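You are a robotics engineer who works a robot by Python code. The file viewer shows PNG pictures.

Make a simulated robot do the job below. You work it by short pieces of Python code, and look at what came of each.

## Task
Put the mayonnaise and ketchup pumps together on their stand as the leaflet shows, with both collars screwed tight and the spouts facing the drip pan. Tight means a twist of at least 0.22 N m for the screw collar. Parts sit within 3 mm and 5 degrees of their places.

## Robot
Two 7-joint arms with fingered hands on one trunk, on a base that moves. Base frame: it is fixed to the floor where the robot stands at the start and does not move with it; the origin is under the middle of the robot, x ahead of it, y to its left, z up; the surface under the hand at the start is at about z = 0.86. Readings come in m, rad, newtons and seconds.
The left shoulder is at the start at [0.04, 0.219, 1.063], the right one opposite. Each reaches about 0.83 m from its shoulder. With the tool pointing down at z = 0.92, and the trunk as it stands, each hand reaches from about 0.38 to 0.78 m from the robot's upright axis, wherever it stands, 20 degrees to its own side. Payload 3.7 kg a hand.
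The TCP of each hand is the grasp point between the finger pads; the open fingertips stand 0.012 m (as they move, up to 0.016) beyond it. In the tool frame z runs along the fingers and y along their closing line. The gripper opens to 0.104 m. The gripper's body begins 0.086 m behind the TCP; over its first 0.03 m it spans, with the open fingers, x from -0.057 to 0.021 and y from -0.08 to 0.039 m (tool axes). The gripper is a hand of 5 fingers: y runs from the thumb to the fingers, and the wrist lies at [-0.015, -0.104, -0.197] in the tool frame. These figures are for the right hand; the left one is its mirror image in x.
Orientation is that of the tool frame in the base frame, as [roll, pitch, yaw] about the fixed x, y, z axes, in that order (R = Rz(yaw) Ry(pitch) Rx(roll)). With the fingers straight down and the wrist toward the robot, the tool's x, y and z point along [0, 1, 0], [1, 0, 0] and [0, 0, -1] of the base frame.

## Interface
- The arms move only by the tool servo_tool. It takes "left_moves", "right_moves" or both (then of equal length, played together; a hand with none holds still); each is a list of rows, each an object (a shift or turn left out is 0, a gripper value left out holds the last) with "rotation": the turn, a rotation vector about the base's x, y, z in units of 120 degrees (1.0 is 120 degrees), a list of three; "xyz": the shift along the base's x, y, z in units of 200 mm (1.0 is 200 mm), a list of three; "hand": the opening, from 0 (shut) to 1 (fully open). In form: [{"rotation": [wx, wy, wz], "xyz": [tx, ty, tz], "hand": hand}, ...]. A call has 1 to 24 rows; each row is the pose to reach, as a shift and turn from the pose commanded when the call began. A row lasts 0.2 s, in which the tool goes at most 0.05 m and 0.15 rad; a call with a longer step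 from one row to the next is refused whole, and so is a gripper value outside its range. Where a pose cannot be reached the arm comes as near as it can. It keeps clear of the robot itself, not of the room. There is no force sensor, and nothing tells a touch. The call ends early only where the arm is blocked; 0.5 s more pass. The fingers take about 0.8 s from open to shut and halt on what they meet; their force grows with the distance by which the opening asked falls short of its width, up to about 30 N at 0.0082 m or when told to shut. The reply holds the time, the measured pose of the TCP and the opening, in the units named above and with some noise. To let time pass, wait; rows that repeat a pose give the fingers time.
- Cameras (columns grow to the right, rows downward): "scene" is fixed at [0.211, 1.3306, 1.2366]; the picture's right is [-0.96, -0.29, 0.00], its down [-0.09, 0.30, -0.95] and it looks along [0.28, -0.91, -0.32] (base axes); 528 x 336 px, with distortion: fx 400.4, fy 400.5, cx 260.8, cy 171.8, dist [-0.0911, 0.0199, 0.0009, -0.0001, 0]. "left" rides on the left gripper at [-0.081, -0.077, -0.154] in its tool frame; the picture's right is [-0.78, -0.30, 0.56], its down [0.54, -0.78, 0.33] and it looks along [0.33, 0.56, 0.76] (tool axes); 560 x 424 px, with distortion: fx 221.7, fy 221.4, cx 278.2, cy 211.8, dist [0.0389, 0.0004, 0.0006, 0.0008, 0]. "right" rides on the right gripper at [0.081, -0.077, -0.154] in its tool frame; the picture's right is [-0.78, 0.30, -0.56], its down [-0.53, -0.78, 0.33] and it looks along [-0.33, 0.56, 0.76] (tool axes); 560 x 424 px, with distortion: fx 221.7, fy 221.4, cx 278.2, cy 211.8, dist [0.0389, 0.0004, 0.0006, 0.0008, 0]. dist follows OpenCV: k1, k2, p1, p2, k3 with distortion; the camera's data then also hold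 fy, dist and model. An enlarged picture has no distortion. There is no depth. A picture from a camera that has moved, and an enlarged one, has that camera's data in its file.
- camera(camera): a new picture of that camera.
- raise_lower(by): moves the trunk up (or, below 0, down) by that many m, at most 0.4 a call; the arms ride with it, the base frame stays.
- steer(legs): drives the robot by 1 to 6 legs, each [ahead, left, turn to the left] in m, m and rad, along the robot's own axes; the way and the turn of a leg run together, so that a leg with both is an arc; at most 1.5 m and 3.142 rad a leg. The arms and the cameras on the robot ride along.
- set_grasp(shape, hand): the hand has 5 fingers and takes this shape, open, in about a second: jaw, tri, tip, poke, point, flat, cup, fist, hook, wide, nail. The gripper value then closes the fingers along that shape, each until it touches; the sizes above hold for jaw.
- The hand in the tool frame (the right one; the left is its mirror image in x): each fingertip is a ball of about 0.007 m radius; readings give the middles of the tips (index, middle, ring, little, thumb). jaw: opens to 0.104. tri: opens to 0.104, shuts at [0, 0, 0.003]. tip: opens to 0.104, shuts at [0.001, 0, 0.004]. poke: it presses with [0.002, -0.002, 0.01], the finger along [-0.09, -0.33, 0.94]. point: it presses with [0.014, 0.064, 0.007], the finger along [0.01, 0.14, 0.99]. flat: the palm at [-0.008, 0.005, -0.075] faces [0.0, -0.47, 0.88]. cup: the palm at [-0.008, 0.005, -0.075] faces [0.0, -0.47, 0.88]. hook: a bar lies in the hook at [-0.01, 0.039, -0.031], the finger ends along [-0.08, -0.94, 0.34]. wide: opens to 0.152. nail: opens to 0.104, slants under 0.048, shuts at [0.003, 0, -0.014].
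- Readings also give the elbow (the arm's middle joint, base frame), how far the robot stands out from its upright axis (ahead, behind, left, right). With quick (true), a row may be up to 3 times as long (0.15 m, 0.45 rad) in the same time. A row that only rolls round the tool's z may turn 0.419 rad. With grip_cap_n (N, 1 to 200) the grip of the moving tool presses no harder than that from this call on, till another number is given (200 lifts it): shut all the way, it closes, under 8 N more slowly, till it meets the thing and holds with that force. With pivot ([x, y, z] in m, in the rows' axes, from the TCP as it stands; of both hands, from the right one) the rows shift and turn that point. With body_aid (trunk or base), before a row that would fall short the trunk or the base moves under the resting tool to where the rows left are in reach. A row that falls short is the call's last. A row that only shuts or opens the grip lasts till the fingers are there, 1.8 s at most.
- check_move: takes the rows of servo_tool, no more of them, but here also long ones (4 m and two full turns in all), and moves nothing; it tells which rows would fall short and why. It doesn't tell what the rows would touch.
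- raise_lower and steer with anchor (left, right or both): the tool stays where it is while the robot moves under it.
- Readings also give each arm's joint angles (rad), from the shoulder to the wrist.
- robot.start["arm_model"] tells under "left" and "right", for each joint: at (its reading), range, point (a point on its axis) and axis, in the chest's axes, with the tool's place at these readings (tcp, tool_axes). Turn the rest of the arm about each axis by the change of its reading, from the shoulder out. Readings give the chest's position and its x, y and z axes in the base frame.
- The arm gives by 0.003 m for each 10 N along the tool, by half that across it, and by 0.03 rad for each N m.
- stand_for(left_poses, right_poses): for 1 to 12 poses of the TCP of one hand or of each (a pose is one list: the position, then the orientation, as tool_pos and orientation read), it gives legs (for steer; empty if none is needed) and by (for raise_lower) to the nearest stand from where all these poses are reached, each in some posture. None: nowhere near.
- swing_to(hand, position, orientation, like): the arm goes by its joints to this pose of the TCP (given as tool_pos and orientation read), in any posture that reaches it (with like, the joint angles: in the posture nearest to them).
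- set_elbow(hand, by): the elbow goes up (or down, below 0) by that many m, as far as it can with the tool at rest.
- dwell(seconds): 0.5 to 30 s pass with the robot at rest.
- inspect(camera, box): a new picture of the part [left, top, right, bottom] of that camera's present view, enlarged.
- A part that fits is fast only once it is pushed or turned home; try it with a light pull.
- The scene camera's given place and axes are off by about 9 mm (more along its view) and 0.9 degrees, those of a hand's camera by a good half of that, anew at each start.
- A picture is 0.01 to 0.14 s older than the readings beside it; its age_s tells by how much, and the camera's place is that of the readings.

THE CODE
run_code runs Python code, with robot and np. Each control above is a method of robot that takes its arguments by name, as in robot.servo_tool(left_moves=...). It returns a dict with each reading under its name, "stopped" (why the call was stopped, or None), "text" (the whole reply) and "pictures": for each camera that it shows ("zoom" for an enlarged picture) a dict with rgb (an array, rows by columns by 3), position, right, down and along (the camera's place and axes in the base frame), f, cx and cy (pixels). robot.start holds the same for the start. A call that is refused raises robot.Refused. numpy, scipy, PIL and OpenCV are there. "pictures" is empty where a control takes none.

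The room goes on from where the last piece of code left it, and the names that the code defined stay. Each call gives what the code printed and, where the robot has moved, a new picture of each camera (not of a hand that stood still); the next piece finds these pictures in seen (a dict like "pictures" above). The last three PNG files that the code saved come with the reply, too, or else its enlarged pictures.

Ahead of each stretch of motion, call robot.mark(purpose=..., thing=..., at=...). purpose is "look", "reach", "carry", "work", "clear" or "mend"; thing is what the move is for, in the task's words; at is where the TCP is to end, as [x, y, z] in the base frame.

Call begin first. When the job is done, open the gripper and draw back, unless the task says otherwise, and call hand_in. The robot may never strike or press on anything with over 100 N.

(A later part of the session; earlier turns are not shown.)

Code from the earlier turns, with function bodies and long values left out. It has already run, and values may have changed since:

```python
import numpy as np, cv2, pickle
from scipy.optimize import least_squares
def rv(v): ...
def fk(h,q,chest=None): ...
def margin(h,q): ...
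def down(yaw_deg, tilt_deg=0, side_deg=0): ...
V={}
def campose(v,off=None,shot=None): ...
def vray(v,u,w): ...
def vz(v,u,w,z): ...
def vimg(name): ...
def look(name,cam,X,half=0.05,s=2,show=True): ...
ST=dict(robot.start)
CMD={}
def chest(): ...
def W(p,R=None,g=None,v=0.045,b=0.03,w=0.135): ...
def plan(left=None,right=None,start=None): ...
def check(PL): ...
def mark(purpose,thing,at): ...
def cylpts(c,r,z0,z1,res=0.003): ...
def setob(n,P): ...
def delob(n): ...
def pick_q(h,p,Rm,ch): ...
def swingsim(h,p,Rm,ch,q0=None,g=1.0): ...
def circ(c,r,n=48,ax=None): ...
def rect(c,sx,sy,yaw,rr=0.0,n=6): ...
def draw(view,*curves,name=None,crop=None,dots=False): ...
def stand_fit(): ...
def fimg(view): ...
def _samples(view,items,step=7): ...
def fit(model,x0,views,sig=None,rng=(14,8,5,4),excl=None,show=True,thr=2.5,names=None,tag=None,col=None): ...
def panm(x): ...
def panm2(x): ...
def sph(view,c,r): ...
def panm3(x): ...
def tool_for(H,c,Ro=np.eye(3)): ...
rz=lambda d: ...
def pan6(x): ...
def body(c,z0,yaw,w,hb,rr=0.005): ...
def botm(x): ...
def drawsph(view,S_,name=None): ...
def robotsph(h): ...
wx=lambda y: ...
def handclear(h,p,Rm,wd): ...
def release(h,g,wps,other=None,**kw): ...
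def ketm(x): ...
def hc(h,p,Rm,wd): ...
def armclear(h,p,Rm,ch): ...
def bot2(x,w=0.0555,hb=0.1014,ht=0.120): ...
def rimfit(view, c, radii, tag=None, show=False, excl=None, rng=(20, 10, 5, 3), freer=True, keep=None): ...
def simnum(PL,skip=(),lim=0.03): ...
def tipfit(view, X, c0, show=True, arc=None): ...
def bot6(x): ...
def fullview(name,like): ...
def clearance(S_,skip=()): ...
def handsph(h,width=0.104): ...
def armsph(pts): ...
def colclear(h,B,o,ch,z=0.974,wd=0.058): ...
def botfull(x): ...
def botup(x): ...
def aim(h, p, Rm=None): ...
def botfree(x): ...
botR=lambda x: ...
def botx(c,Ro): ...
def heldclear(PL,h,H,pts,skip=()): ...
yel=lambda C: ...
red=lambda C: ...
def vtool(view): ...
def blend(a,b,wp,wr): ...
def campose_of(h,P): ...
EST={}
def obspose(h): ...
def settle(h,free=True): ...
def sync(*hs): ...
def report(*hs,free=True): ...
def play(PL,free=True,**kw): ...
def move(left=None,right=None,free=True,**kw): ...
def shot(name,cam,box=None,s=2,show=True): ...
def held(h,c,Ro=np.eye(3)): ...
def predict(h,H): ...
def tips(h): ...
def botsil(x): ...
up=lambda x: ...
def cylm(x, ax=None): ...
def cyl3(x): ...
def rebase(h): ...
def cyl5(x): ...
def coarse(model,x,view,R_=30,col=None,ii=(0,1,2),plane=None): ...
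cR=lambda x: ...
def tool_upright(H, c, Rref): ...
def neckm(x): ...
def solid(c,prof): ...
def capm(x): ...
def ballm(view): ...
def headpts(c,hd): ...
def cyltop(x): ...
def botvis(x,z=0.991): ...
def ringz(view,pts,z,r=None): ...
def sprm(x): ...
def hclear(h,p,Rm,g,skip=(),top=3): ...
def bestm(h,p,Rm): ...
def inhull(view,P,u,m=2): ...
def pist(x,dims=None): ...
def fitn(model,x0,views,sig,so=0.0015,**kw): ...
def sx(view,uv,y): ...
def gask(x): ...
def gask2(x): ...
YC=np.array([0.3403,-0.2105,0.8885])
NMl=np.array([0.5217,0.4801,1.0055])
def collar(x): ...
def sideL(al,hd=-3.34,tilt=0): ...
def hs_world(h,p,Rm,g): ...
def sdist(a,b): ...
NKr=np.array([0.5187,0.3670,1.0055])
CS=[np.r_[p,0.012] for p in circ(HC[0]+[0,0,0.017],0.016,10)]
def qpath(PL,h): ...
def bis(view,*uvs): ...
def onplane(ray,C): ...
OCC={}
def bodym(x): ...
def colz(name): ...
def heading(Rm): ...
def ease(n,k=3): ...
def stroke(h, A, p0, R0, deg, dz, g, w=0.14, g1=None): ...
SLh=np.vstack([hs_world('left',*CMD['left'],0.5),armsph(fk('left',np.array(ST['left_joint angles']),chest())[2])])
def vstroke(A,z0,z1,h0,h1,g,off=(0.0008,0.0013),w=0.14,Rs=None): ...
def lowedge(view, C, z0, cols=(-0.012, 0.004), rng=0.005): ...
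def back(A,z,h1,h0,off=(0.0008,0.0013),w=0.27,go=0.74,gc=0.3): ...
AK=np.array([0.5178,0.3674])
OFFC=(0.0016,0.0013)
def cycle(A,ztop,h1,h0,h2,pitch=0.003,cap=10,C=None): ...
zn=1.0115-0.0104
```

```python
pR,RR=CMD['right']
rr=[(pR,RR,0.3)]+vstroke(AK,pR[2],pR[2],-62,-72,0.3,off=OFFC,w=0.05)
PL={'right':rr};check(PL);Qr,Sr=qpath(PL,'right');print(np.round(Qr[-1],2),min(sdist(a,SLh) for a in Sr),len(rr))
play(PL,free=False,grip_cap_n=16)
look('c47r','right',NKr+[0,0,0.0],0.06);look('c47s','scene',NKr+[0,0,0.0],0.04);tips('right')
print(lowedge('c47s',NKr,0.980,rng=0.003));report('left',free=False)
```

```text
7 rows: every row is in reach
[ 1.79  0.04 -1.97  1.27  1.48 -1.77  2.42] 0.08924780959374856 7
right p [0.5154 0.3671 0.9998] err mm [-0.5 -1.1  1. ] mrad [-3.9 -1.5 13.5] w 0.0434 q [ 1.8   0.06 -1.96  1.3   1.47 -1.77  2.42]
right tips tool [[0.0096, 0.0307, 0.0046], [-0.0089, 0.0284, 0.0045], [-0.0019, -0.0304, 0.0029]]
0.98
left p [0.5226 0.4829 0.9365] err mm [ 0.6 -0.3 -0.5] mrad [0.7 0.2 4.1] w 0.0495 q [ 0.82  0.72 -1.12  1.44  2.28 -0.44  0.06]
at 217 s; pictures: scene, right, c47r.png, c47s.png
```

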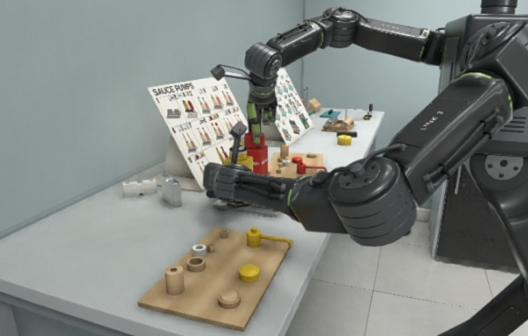

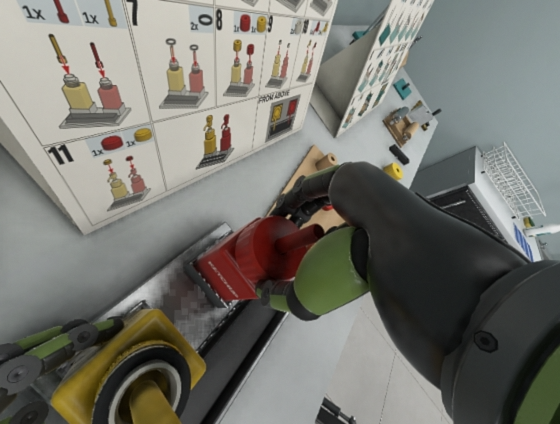

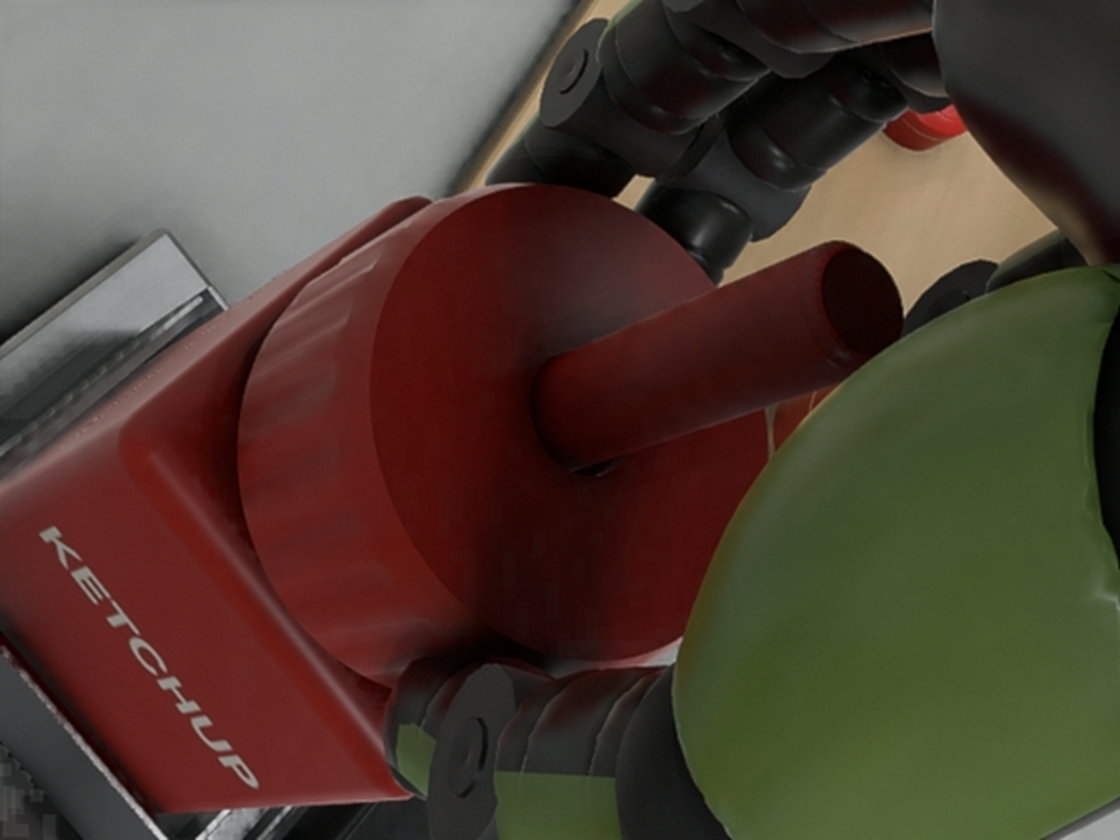

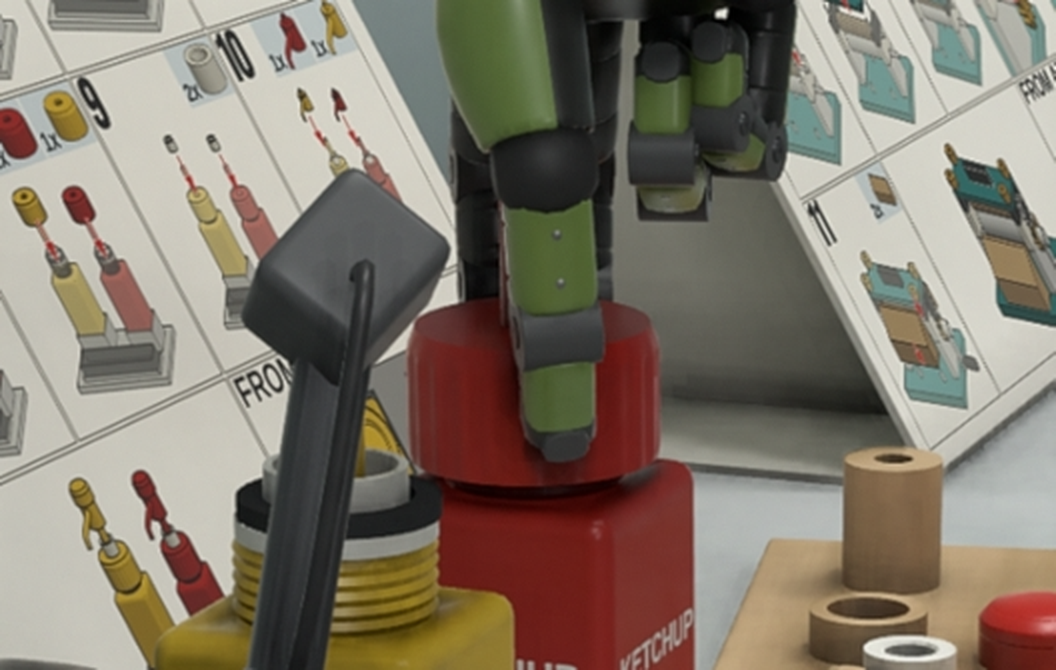

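```python
def camrot(a,b,mask=None):
    # rotation of a hand camera between two full pictures, from the still background
    A=cv2.cvtColor(vimg(a),cv2.COLOR_RGB2GRAY);B=cv2.cvtColor(vimg(b),cv2.COLOR_RGB2GRAY)
    m=np.full(A.shape,255,np.uint8)
    if V[a]['cam']=='right': m[300:,380:]=0;m[560:,:]=0
    p0=cv2.goodFeaturesToTrack(A,400,0.02,10,mask=m);p1,st,err=cv2.calcOpticalFlowPyrLK(A,B,p0,None,winSize=(21,21))
    ok=(st[:,0]==1)&(err[:,0]<12);p0=p0[ok,0];p1=p1[ok,0];v=V[a]
    d0=np.array([vray(v,*p)[1] for p in p0]);d1=np.array([vray(v,*p)[1] for p in p1]);o=campose(v)[0]
    t=np.where(d0[:,2]<-0.15,np.clip((0.92-o[2])/np.minimum(d0[:,2],-0.15),0.15,0.8),0.8)
    def res(x):
        X=(d0*t[:,None]-x[3:6])@rv(x[:3]);return np.r_[((X/np.linalg.norm(X,axis=1)[:,None]-d1)*440).ravel(),x[3:6]/0.003]
    s=least_squares(res,np.zeros(6),loss='soft_l1',f_scale=0.3,x_scale=0.001);print('camera turn mrad',np.round(s.x[:3]*1000,1),'shift mm',np.round(s.x[3:]*1000,1),'n',len(p0),'rms px %.2f'%np.sqrt(np.mean(s.fun**2)));return s.x
shot('t0','right',show=False)
pR,RR=CMD['right']
mark('clear','red screw collar',pR+[0,0,0.075])
play({'right':[(pR,RR,0.72)]},free=False)
shot('t1','right');camrot('t0','t1')
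look('c48s','scene',NKr+[0,0,0.0],0.04);print(lowedge('c48s',NKr,0.980,rng=0.003))
```

```text
right p [0.5169 0.3687 0.9998] err mm [1.  0.5 1. ] mrad [ 2.5  0.7 -0.6] w 0.0748 q [ 1.8   0.06 -1.96  1.29  1.48 -1.77  2.43]
camera turn mrad [ 11.1  -3.7 -22.8] shift mm [ 1.5 -1.6  0.8] n 381 rms px 0.63
0.9806
at 218 s; pictures: scene, right, t1.png, c48s.png
```

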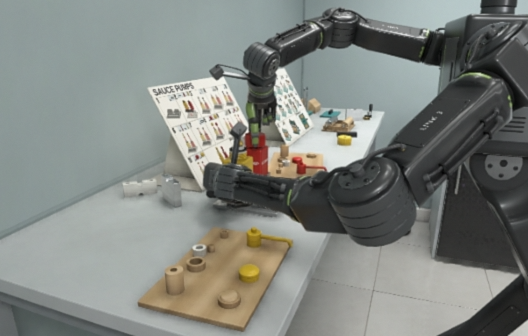

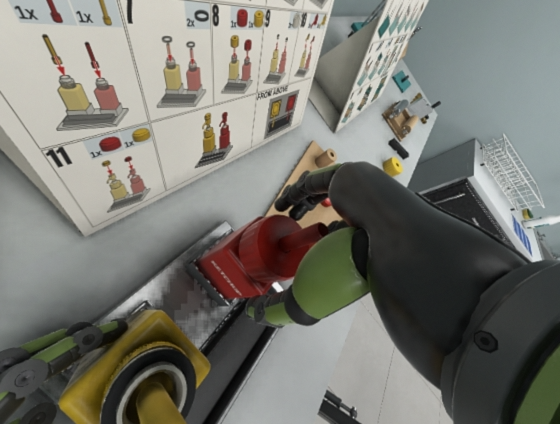

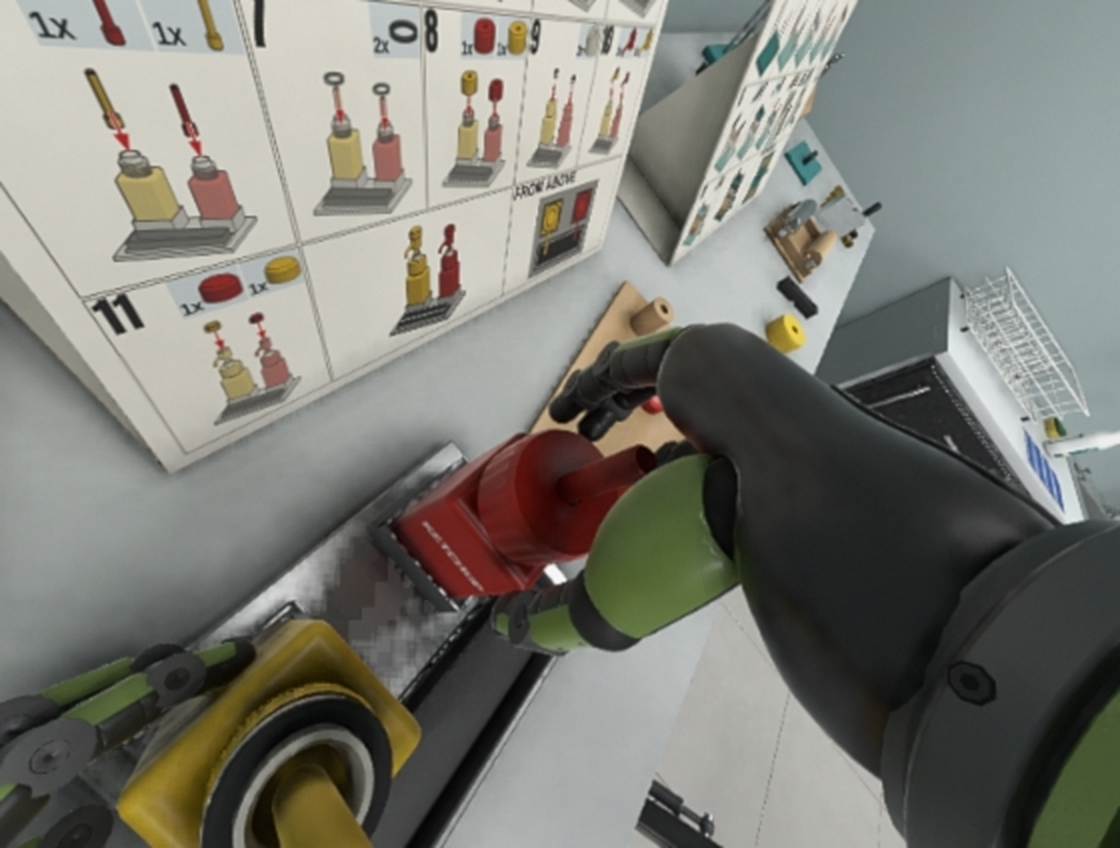

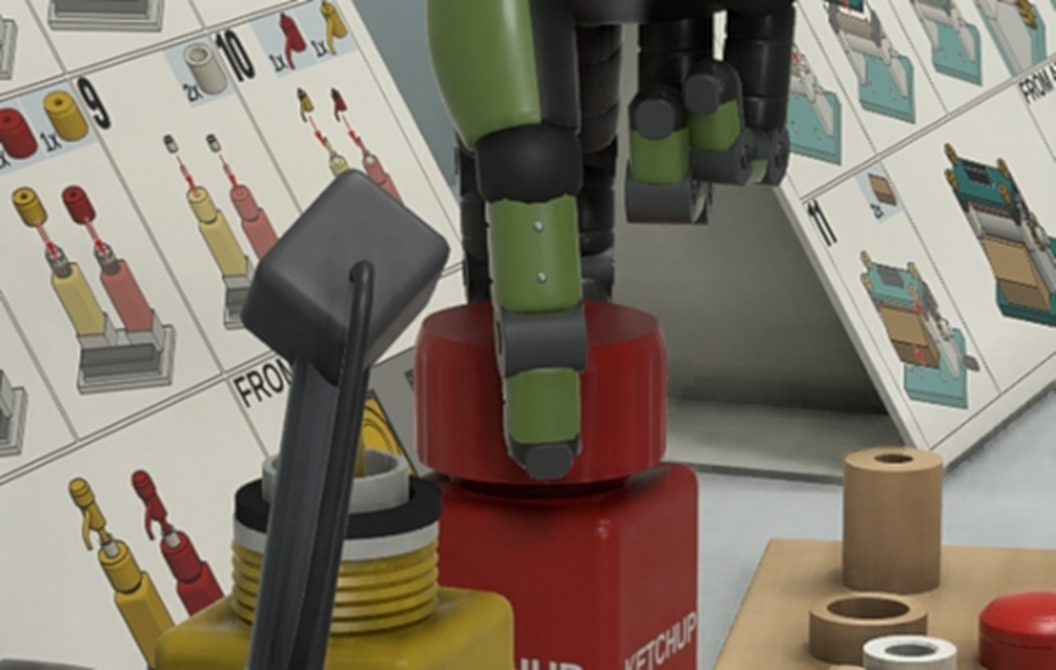

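```python
setob('kcol',cylpts(NKr,0.0271,0.981,1.010))
pR,RR=CMD['right']
for hd in (-50,-35,-20,0):
    wr=[W(pR+[0,0,0.078],down(-60),v=0.035,b=0.012),W(pR+[-0.03,-0.08,0.085],down(-50),b=0.04),W([0.36,-0.15,0.97],down(hd),g=0.7,b=0.05),W([YC[0],YC[1],0.94],down(hd),b=0.015),W([YC[0],YC[1],0.918],v=0.02)]
    PL=plan(right=wr);Qr,Sr=qpath(PL,'right');print(hd,len(Qr),'q2max',Qr[:,1].max().round(2),np.round(Qr[-1],2),np.abs(np.diff(Qr,axis=0)).max().round(2),'q6',Qr[:,5].max().round(2))
```

```text
-50 19 q2max 1.85 [ 2.14  1.84 -2.29  1.71  0.86 -1.01  1.01] 0.21 q6 -1.01
-35 19 q2max 1.89 [ 2.15  1.89 -2.26  1.66  1.03 -0.88  0.61] 0.21 q6 -0.88
-20 19 q2max 1.91 [ 2.16  1.9  -2.25  1.57  1.3  -0.81  0.14] 0.23 q6 -0.81
0 19 q2max 1.87 [ 2.21  1.86 -2.29  1.41  1.71 -0.85 -0.5 ] 0.31 q6 -0.85
at 218 s; pictures: none, as the robot has not moved
```

```python
hd=-20
wr=[W(pR+[0,0,0.078],down(-60),v=0.035,b=0.012),W(pR+[-0.03,-0.08,0.085],down(-50),b=0.04),W([0.36,-0.15,0.97],down(hd),g=0.7,b=0.05),W([YC[0],YC[1],0.94],down(hd),b=0.015),W([YC[0],YC[1],0.918],v=0.02)]
PL=plan(right=wr);simnum(PL);check(PL)
mark('reach','yellow screw collar',[YC[0],YC[1],0.88])
play(PL)
look('c49r','right',YC+[0,0,-0.01],0.055);look('c49s','scene',[0.52,0.42,0.99],0.05);look('c49l','left',[0.52,0.42,1.0],0.09)
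```

```text
right err 0.0000 [ 2.16  1.9  -2.25  1.57  1.3  -0.81  0.14] [-0.04  -0.099  1.152] {('hand', 'kbot'): (0.026, 0), ('hand', 'kneck'): (0.02, 0), ('hand', 'kcyl'): (0.017, 0), ('hand', 'krod'): (0.016, 0), ('hand', 'ycol'): (0.021, 18), ('hand', 'kgas'): (0.016, 0), ('hand', 'kcol'): (0.008, 0)}
19 rows: every row is in reach
right p [ 0.3403 -0.2098  0.9178] err mm [-0.   1.8 -0.5] mrad [ 0.4  3.6 -0.7] w 0.0729 q [ 2.07  1.87 -2.2   1.58  1.32 -0.78  0.16]
at 223 s; pictures: scene, right, c49r.png, c49s.png, c49l.png
```

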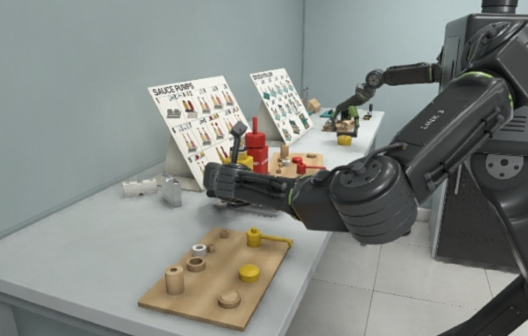

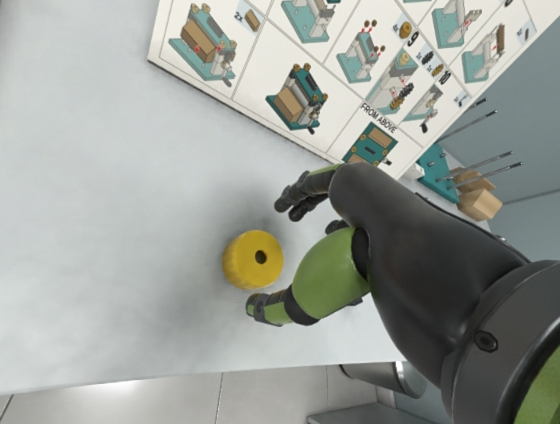

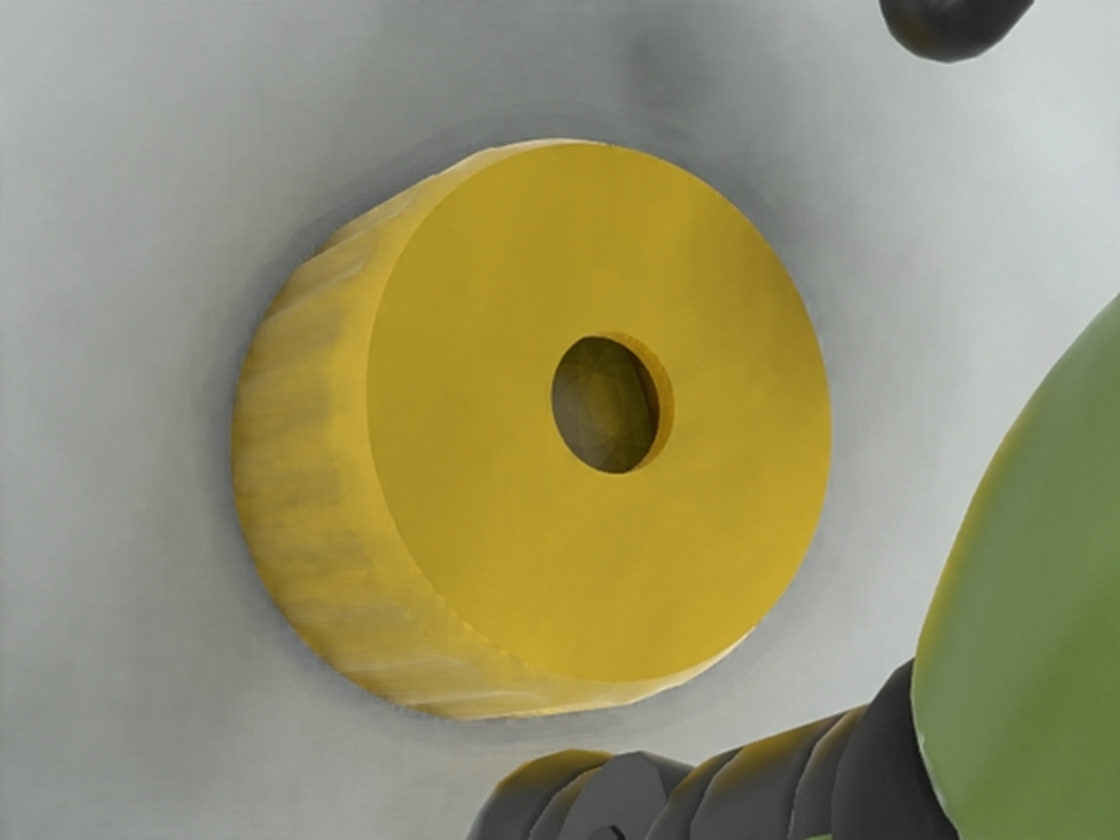

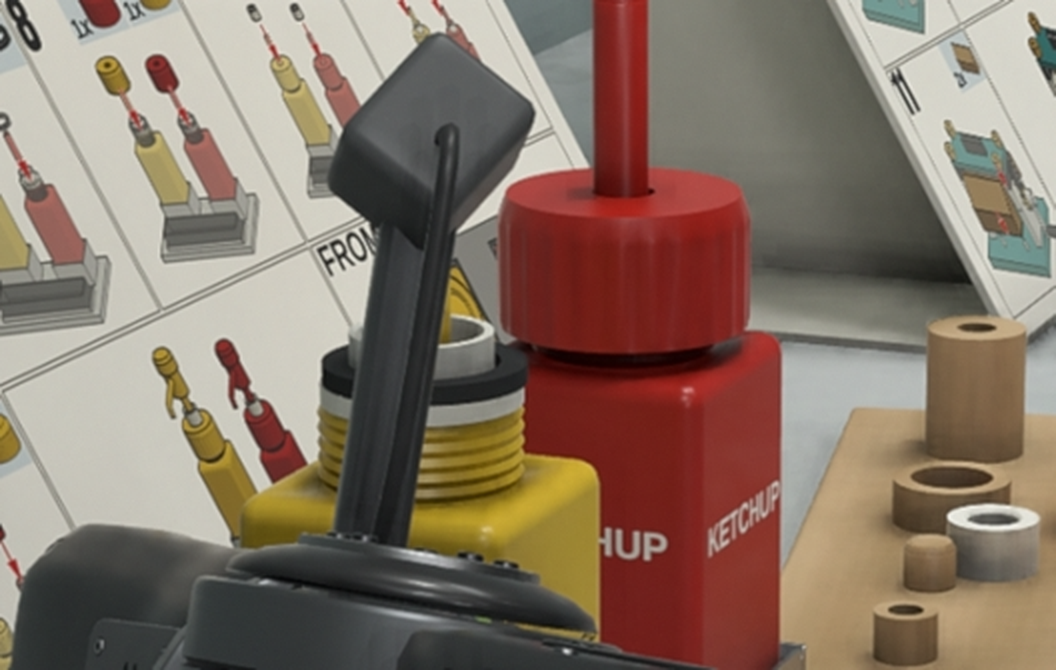

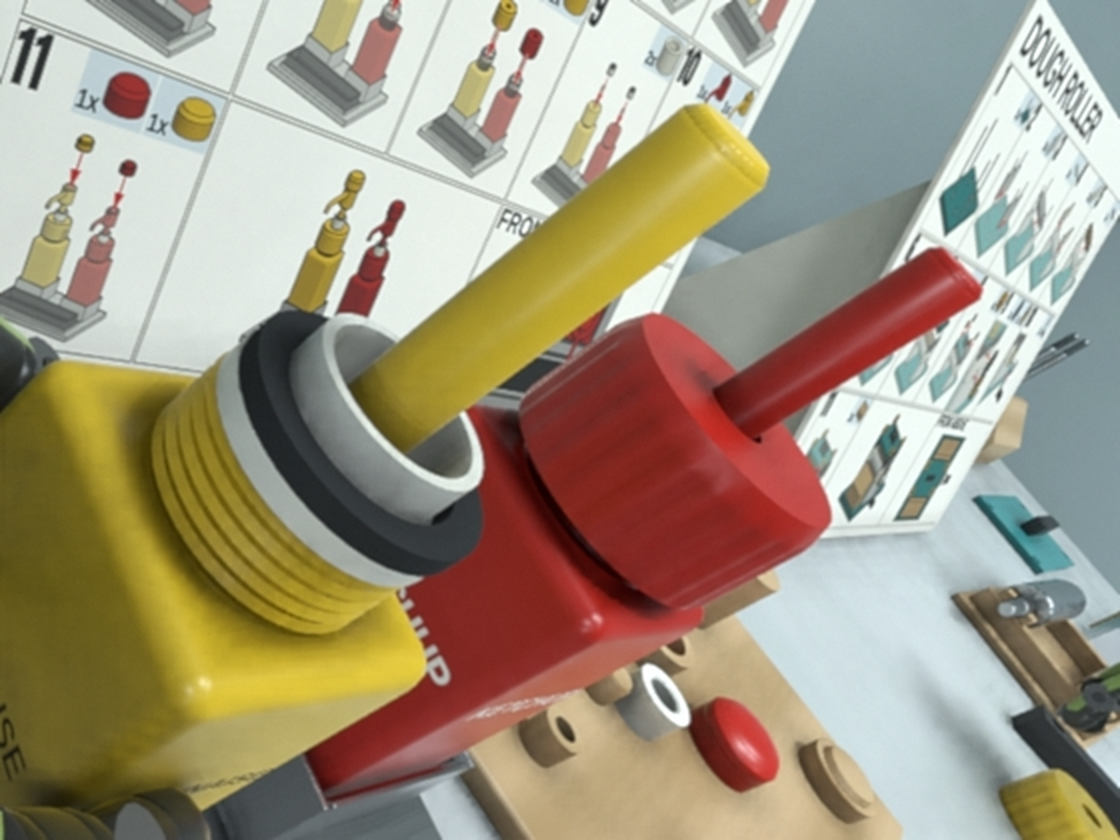

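```python
xc=fit(collar,vz('c49r',613,403,0.8895),['c49r'],sig=[.002,.002,.001],rng=(10,6,4),tag='collar',thr=1.5,show=False)
YC=xc[:3].copy();delob('ycol')
pR,RR=CMD['right']
tR=np.r_[YC[:2],YC[2]-0.0102]+(pR-EST['right'][0])*[1,1,1]-RR@np.array([0.0008,0.0013,0]);print(tR)
PL=plan(right=[W(tR+[0,0,0.022],v=0.02,b=0.008),W(tR,v=0.012,g=0.62)])
PL['right']+=[(tR,RR,0.3)]
play(PL,grip_cap_n=12)
mark('carry','yellow screw collar to the mayonnaise bottle',[NMl[0],NMl[1],1.003])
pR,RR=CMD['right']
move(right=[W(pR+[0,0,0.045],v=0.02)])
X=EST['right'][0];look('c50r','right',X,0.055);tips('right')
```

```text
collar [ 0.3403 -0.2111  0.8897] sd [0.     0.     0.0001] n [550] inl 0.88
[ 0.3388 -0.212   0.8797]
right p [ 0.3385 -0.2116  0.8801] err mm [-0.6  1.1  0.9] mrad [-0.   2.6  0.2] w 0.0454 q [ 1.95  1.82 -2.27  1.53  1.37 -0.6   0.19]
right p [ 0.3386 -0.2121  0.9252] err mm [-0.3 -0.5  1.2] mrad [ 0.5  2.9 -0.7] w 0.0454 q [ 1.9   1.85 -2.07  1.57  1.38 -0.75  0.16]
right tips tool [[0.0091, 0.0298, 0.0043], [-0.0092, 0.0285, 0.0048], [-0.0009, -0.0317, 0.0032]]
at 227 s; pictures: scene, right, c50r.png
```

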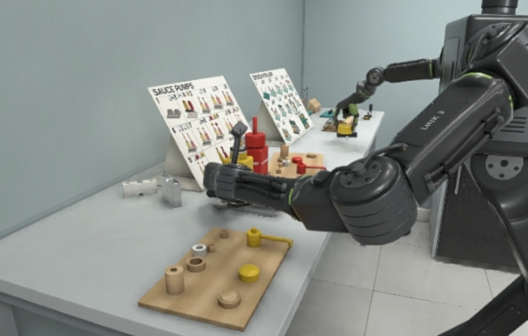

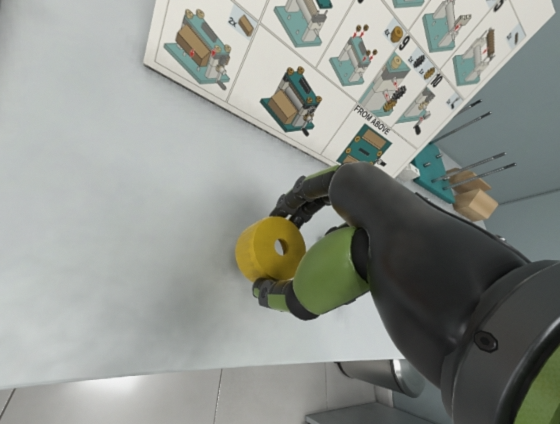

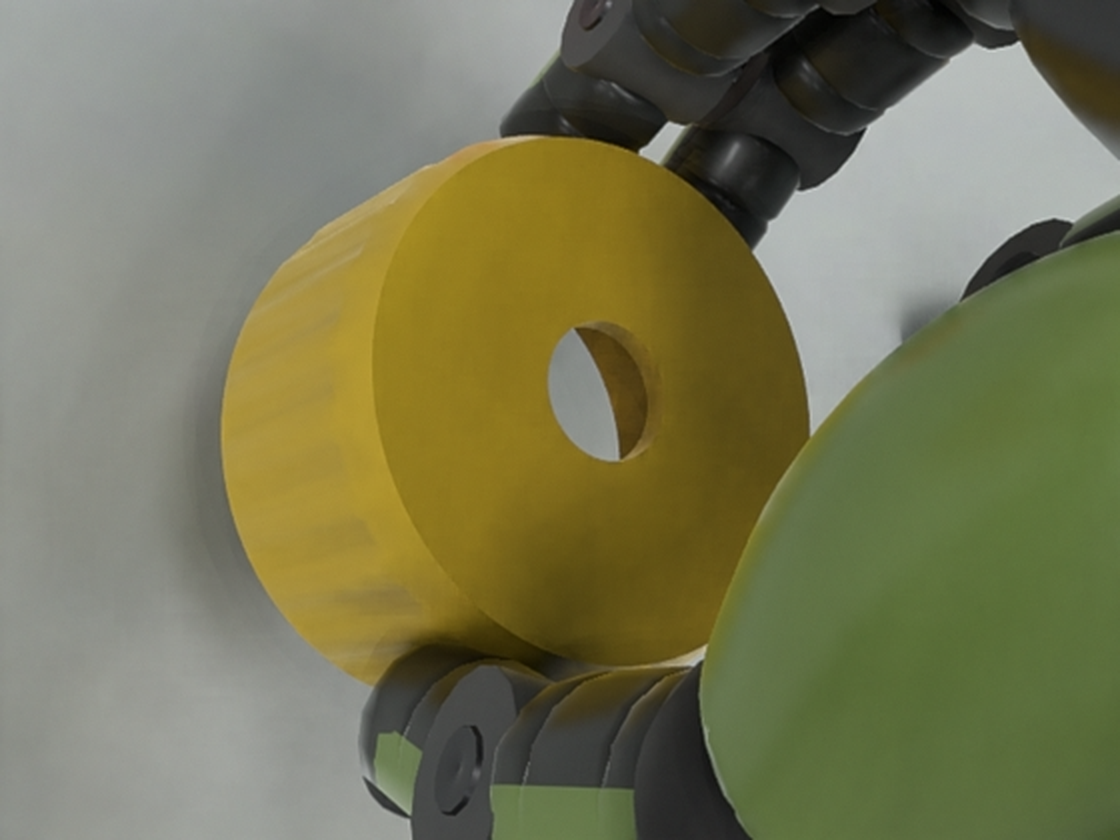

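```python
xc=fit(collar,np.r_[vz('c50r',605,391,EST['right'][0][2]+0.0096),0,0],['c50r'],sig=[.002,.002,.001,.03,.03],rng=(10,6,4),tag='collar',thr=1.5,show=False)
HC=held('right',xc[:3],rv([xc[3],xc[4],0]));print(HC[0])
pR,RR=CMD['right']
NMr=np.array([0.5215,0.4790,1.0055])
SLh=np.vstack([hs_world('left',*CMD['left'],0.5),armsph(fk('left',np.array(ST['left_joint angles']),chest())[2])])
for h0 in (112,118,124,128):
    tR,RtR=tool_upright(HC,np.r_[NMr[:2],1.053+0.0286+0.006],down(h0))
    wr=[W([0.39,-0.05,1.04],down(10),b=0.06),W([0.45,0.25,1.11],down(65),b=0.08),W(tR+[0,-0.025,0.022],RtR,b=0.018),W(tR+[0,0,0.006],b=0.005,v=0.025),W(tR,v=0.015)]
    PL=plan(right=wr);check(PL)
    P2={'right':PL['right']+[(tR+[0,0,-0.04],RtR,0.3),(tR+[0,0,-0.075],RtR,0.7)]+vstroke(NMr,1.002,0.999,h0,-62,0.7)}
    Qr,Sr=qpath(P2,'right');n=len(PL['right'])
    print(h0,np.round(Qr[n-1],2),np.round(Qr[-1],2),'minmargin',np.round([margin('right',q) for q in Qr[n+1:]],2));print(np.round([sdist(a,SLh) for a in Sr[n-3:]],3))
simnum(PL);heldclear(PL,'right',HC,CS)
```

```text
collar [ 0.3401 -0.211   0.9344  0.0063 -0.0048] sd [0.     0.     0.0001 0.0013 0.0018] n [451] inl 0.89
[ 0.0016  0.001  -0.0092]
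21 rows: every row is in reach
112 [ 1.7   0.03 -1.6   0.71  2.28 -1.45 -1.28] [ 1.88 -0.36 -2.23  0.91  1.78 -1.58  2.21] minmargin [0.45 0.47 0.52 0.57 0.62 0.65 0.66 0.6  0.5  0.39 0.28 0.21 0.17 0.15 0.15 0.14 0.14 0.14 0.13 0.09 0.06 0.05 0.05 0.04 0.04]
[0.12  0.098 0.09  0.06  0.024 0.023 0.023 0.023 0.024 0.023 0.021 0.02  0.019 0.019 0.02  0.02  0.02  0.021 0.023 0.025 0.027 0.03  0.031 0.033
 0.029 0.026 0.023 0.021 0.021]
22 rows: every row is in reach
118 [ 1.7  -0.04 -1.6   0.58  2.29 -1.55 -1.41] [ 1.89 -0.37 -2.26  0.91  1.8  -1.57  2.21] minmargin [0.38 0.41 0.46 0.53 0.58 0.62 0.65 0.66 0.58 0.47 0.36 0.26 0.19 0.15 0.14 0.13 0.13 0.13 0.13 0.12 0.08 0.05 0.04 0.04 0.03 0.03]
[0.119 0.097 0.089 0.061 0.023 0.022 0.023 0.023 0.023 0.024 0.023 0.021 0.019 0.019 0.019 0.02  0.02  0.02  0.022 0.023 0.025 0.028 0.03  0.031
 0.033 0.029 0.025 0.023 0.021 0.021]
23 rows: every row is in reach
124 [ 1.69 -0.14 -1.6   0.38  2.3  -1.68 -1.57] [ 1.89 -0.37 -2.26  0.91  1.81 -1.56  2.21] minmargin [0.3  0.33 0.4  0.48 0.54 0.59 0.63 0.65 0.65 0.56 0.45 0.34 0.25 0.18 0.14 0.13 0.12 0.12 0.12 0.12 0.11 0.08 0.04 0.04 0.03 0.03 0.03]
[0.119 0.097 0.088 0.063 0.023 0.022 0.022 0.023 0.022 0.023 0.024 0.022 0.02  0.019 0.019 0.019 0.02  0.02  0.02  0.022 0.023 0.025 0.028 0.03
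 0.031 0.033 0.029 0.025 0.023 0.021 0.021]
23 rows: every row is in reach
128 [ 1.69 -0.27 -1.61  0.13  2.29 -1.8  -1.72] [ 1.89 -0.37 -2.26  0.91  1.81 -1.56  2.21] minmargin [0.21 0.26 0.35 0.45 0.52 0.57 0.62 0.65 0.66 0.59 0.49 0.37 0.27 0.19 0.14 0.12 0.12 0.11 0.12 0.12 0.11 0.08 0.04 0.04 0.03 0.03 0.03]
[0.12  0.098 0.089 0.063 0.023 0.022 0.022 0.023 0.022 0.023 0.024 0.023 0.021 0.019 0.019 0.019 0.02  0.02  0.02  0.021 0.023 0.025 0.027 0.029
 0.031 0.033 0.029 0.026 0.023 0.021 0.021]
right err 0.0015 [ 1.69 -0.27 -1.61  0.13  2.29 -1.8  -1.72] [0.321 0.309 1.244] {('hand', 'mrod'): (0.017, 22)}
right held {'mrod': (0.029, 22)}
at 227 s; pictures: scene
```

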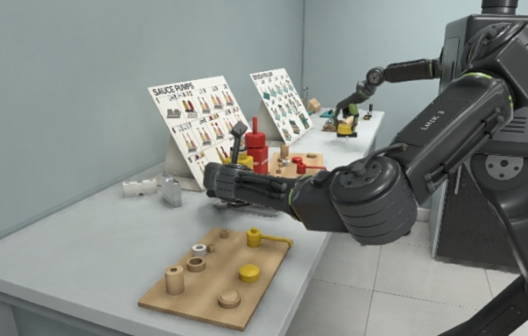

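```python
tR,RtR=tool_upright(HC,np.r_[NMr[:2],1.053+0.0286+0.006],down(116))
wr=[W([0.39,-0.05,1.04],down(10),b=0.06),W([0.45,0.25,1.11],down(65),b=0.08),W(tR+[0,-0.025,0.022],RtR,b=0.018),W(tR+[0,0,0.006],b=0.005,v=0.025),W(tR,v=0.015)]
PL=plan(right=wr);simnum(PL);heldclear(PL,'right',HC,CS)
play(PL)
look('c51r','right',NMr+[0,0,0.035],0.065);look('c51l','left',NMr+[0,0,0.035],0.07);look('c51s','scene',NMr+[0,0,0.04],0.05)
```

```text
right err 0.0000 [ 1.7  -0.01 -1.6   0.63  2.29 -1.52 -1.37] [0.337 0.231 1.249] {('hand', 'mrod'): (0.017, 21)}
right held {'mrod': (0.029, 21)}
right p [0.5244 0.4795 1.0785] err mm [2.3 1.6 0.1] mrad [ 4.3 -1.6  2.7] w 0.045 q [ 1.69  0.01 -1.57  0.67  2.27 -1.51 -1.36]
at 232 s; pictures: scene, right, c51r.png, c51l.png, c51s.png
```

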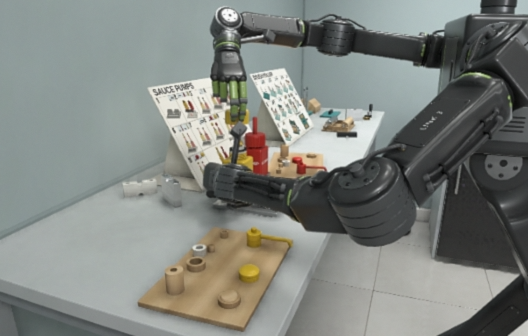

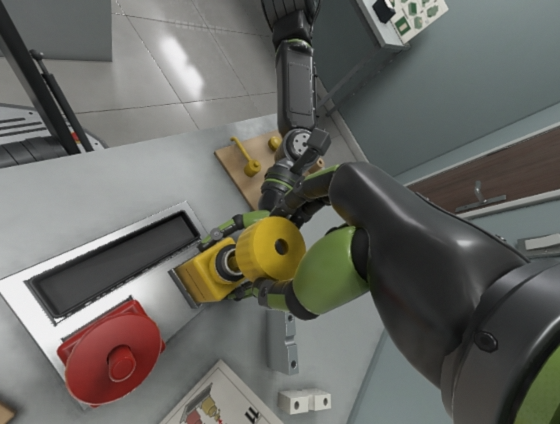

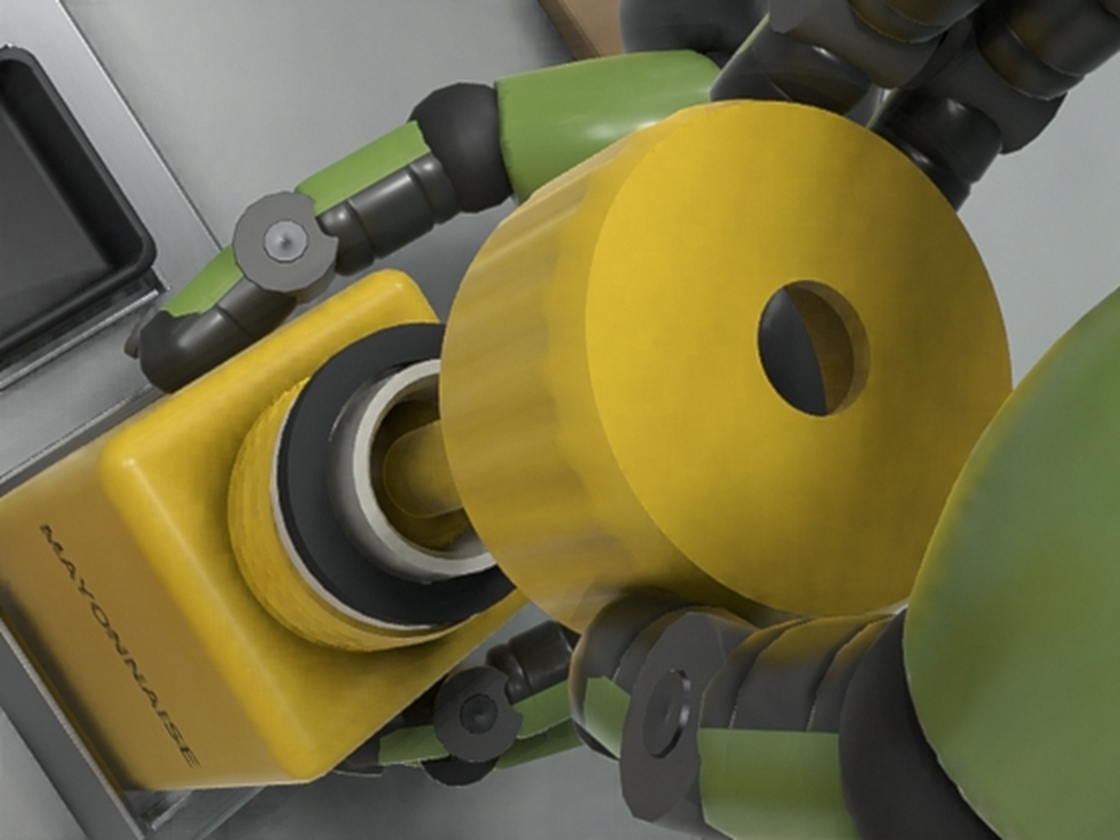

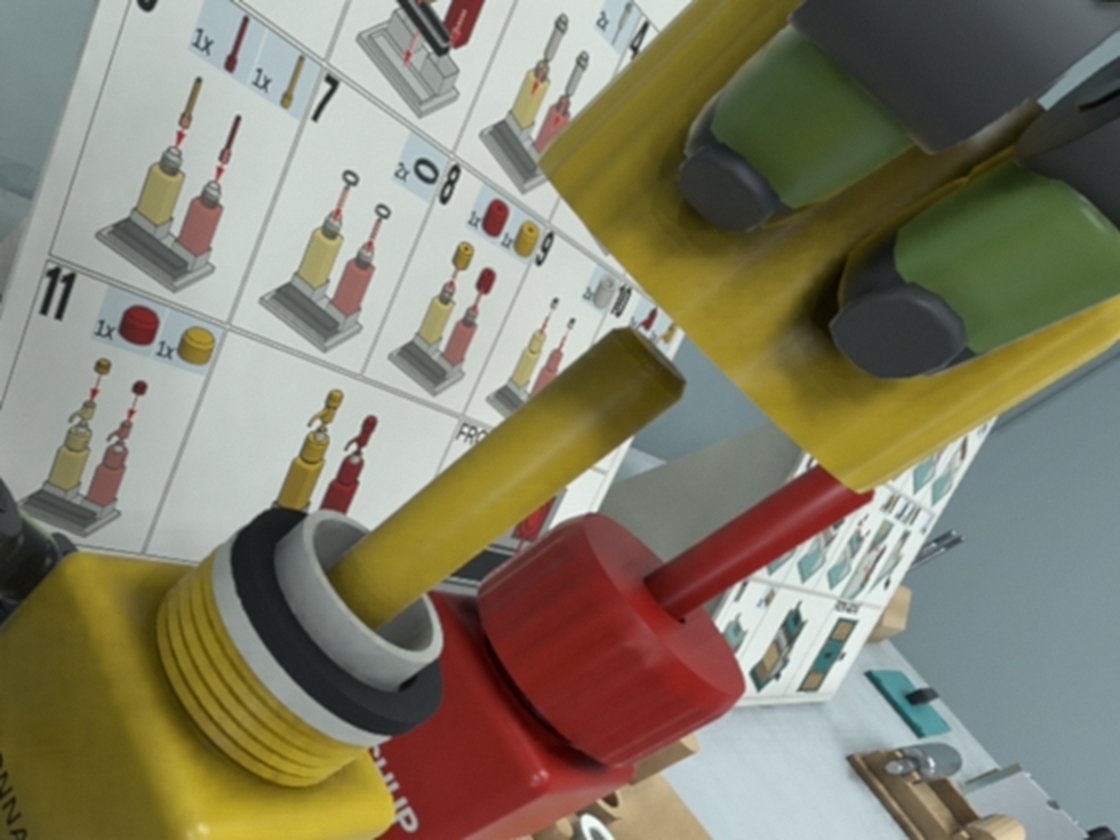

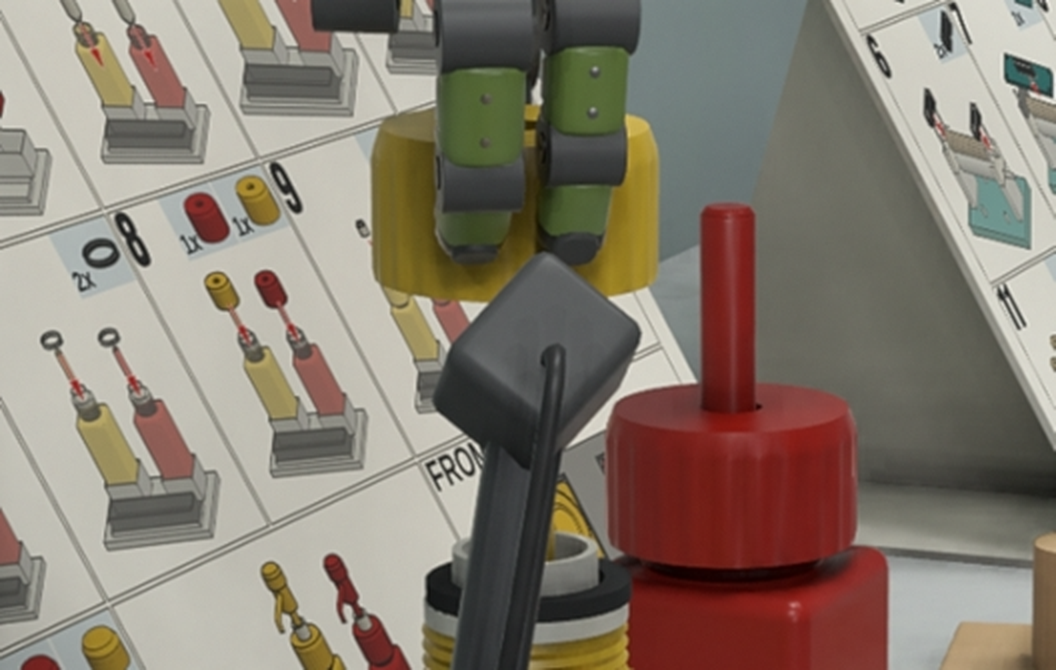

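```python
C=NMr
for nm,uvs in (('collar bot',[(538,162),(858,493)]),('rod top',[(614,329),(683,398)]),('rod low',[(328,572),(380,628)]),('body top',[(305,512),(441,650)])):
    P,l,t=onplane(bis('c51l',*uvs),C);print(nm,P,round(l*1000,2),t)
for nm,uvs in (('collar',[(372,265),(660,265)]),('body top',[(452,550),(599,550)]),('neck',[(422,645),(631,645)])):
    P,l,t=onplane(bis('c51s',*uvs),C);print(nm,P,round(l*1000,2),t)
pb,Rb=predict('right',HC);ax=Rb[:,2];print(pb,ax)
xc=fit(collar,np.r_[pb,-ax[1],ax[0]],['c51r'],sig=[.002,.002,.001,.02,.02],rng=(8,5,4),tag='collar',thr=1.5,show=False)
ck,_=ringz('c51r',[(438,361),(396,374),(366,412),(354,468),(368,520),(400,560),(445,572),(490,562)],1.0055,r=0.0141)
ci,_=ringz('c51r',[(438,374),(405,386),(378,420),(368,468),(380,513),(408,547),(447,559),(485,553)],1.0055,r=0.0121)
OCC['c51r']=[collar(xc)[0][1]]
xb=fit(bodym,ck,['c51r'],sig=[.002,.002,.0004],rng=(8,5,4),tag='body');print(xc[:3]-xb,xc[:3]-ck,xc[:3]-ci)
```

```text
collar bot [0.5217 0.4791 1.0583] 0.24 [0.9404 0.3401 0.    ]
rod top [0.5211 0.4788 1.0519] -0.44 [0.9404 0.3401 0.    ]
rod low [0.5208 0.4787 1.0009] -0.78 [0.9404 0.3401 0.    ]
body top [0.5214 0.479  1.0053] -0.09 [0.9404 0.3401 0.    ]
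collar [0.5228 0.4795 1.0605] 1.37 [0.9363 0.3512 0.    ]
body top [0.5221 0.4792 1.0044] 0.62 [0.9363 0.3512 0.    ]
neck [0.5222 0.4793 0.9852] 0.77 [0.9363 0.3512 0.    ]
[0.5224 0.4796 1.0876] [-0.0012 -0.0033  1.    ]
collar [ 0.5224  0.4794  1.0879  0.0022 -0.0029] sd [0.     0.0001 0.0001 0.0014 0.002 ] n [449] inl 0.88
ring [0.5213 0.4795] r 0.0141 res mm [-0.25  0.15 -0.15 -0.17 -0.09  0.38 -0.11 -0.37]
ring [0.5214 0.4794] r 0.0121 res mm [ 0.17  0.26 -0.06 -0.14 -0.08  0.24  0.06  0.15]
body [0.5211 0.4798 1.0054] sd [0.0001 0.0001 0.0003] n [176] inl 0.68
[ 0.0013 -0.0004  0.0825] [ 0.001  -0.0001  0.0824] [0.0009 0.0001 0.0824]
at 232 s; pictures: body.png
```

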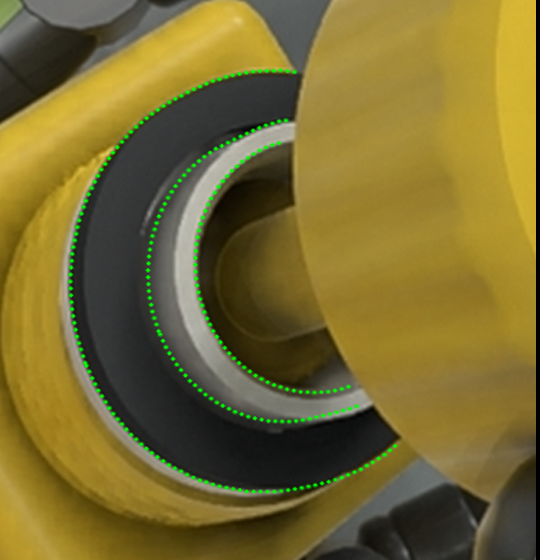

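```python
pR,RR=CMD['right']
p1=pR+[-0.0007,0.0,0]
PL=plan(right=[W(p1+[0,0,-0.012],v=0.012,b=0.004),W(p1+[0,0,-0.028],v=0.01,b=0.002),W(p1+[0,0,-0.038],v=0.004,b=0.002),W(p1+[0,0,-0.056],v=0.008)]);check(PL)
play(PL,free=False)
look('c52r','right',NMr+[0,0,0.015],0.06);look('c52l','left',NMr+[0,0,0.005],0.06);look('c52s','scene',NMr+[0,0,0.01],0.04)
```

```text
8 rows: every row is in reach
right p [0.5224 0.478  1.0222] err mm [-0.6 -0.9 -0.2] mrad [ 3.8 -2.1 -0.2] w 0.045 q [ 1.61  0.04 -1.62  0.74  2.26 -1.41 -1.38]
at 235 s; pictures: scene, right, c52r.png, c52l.png, c52s.png
```

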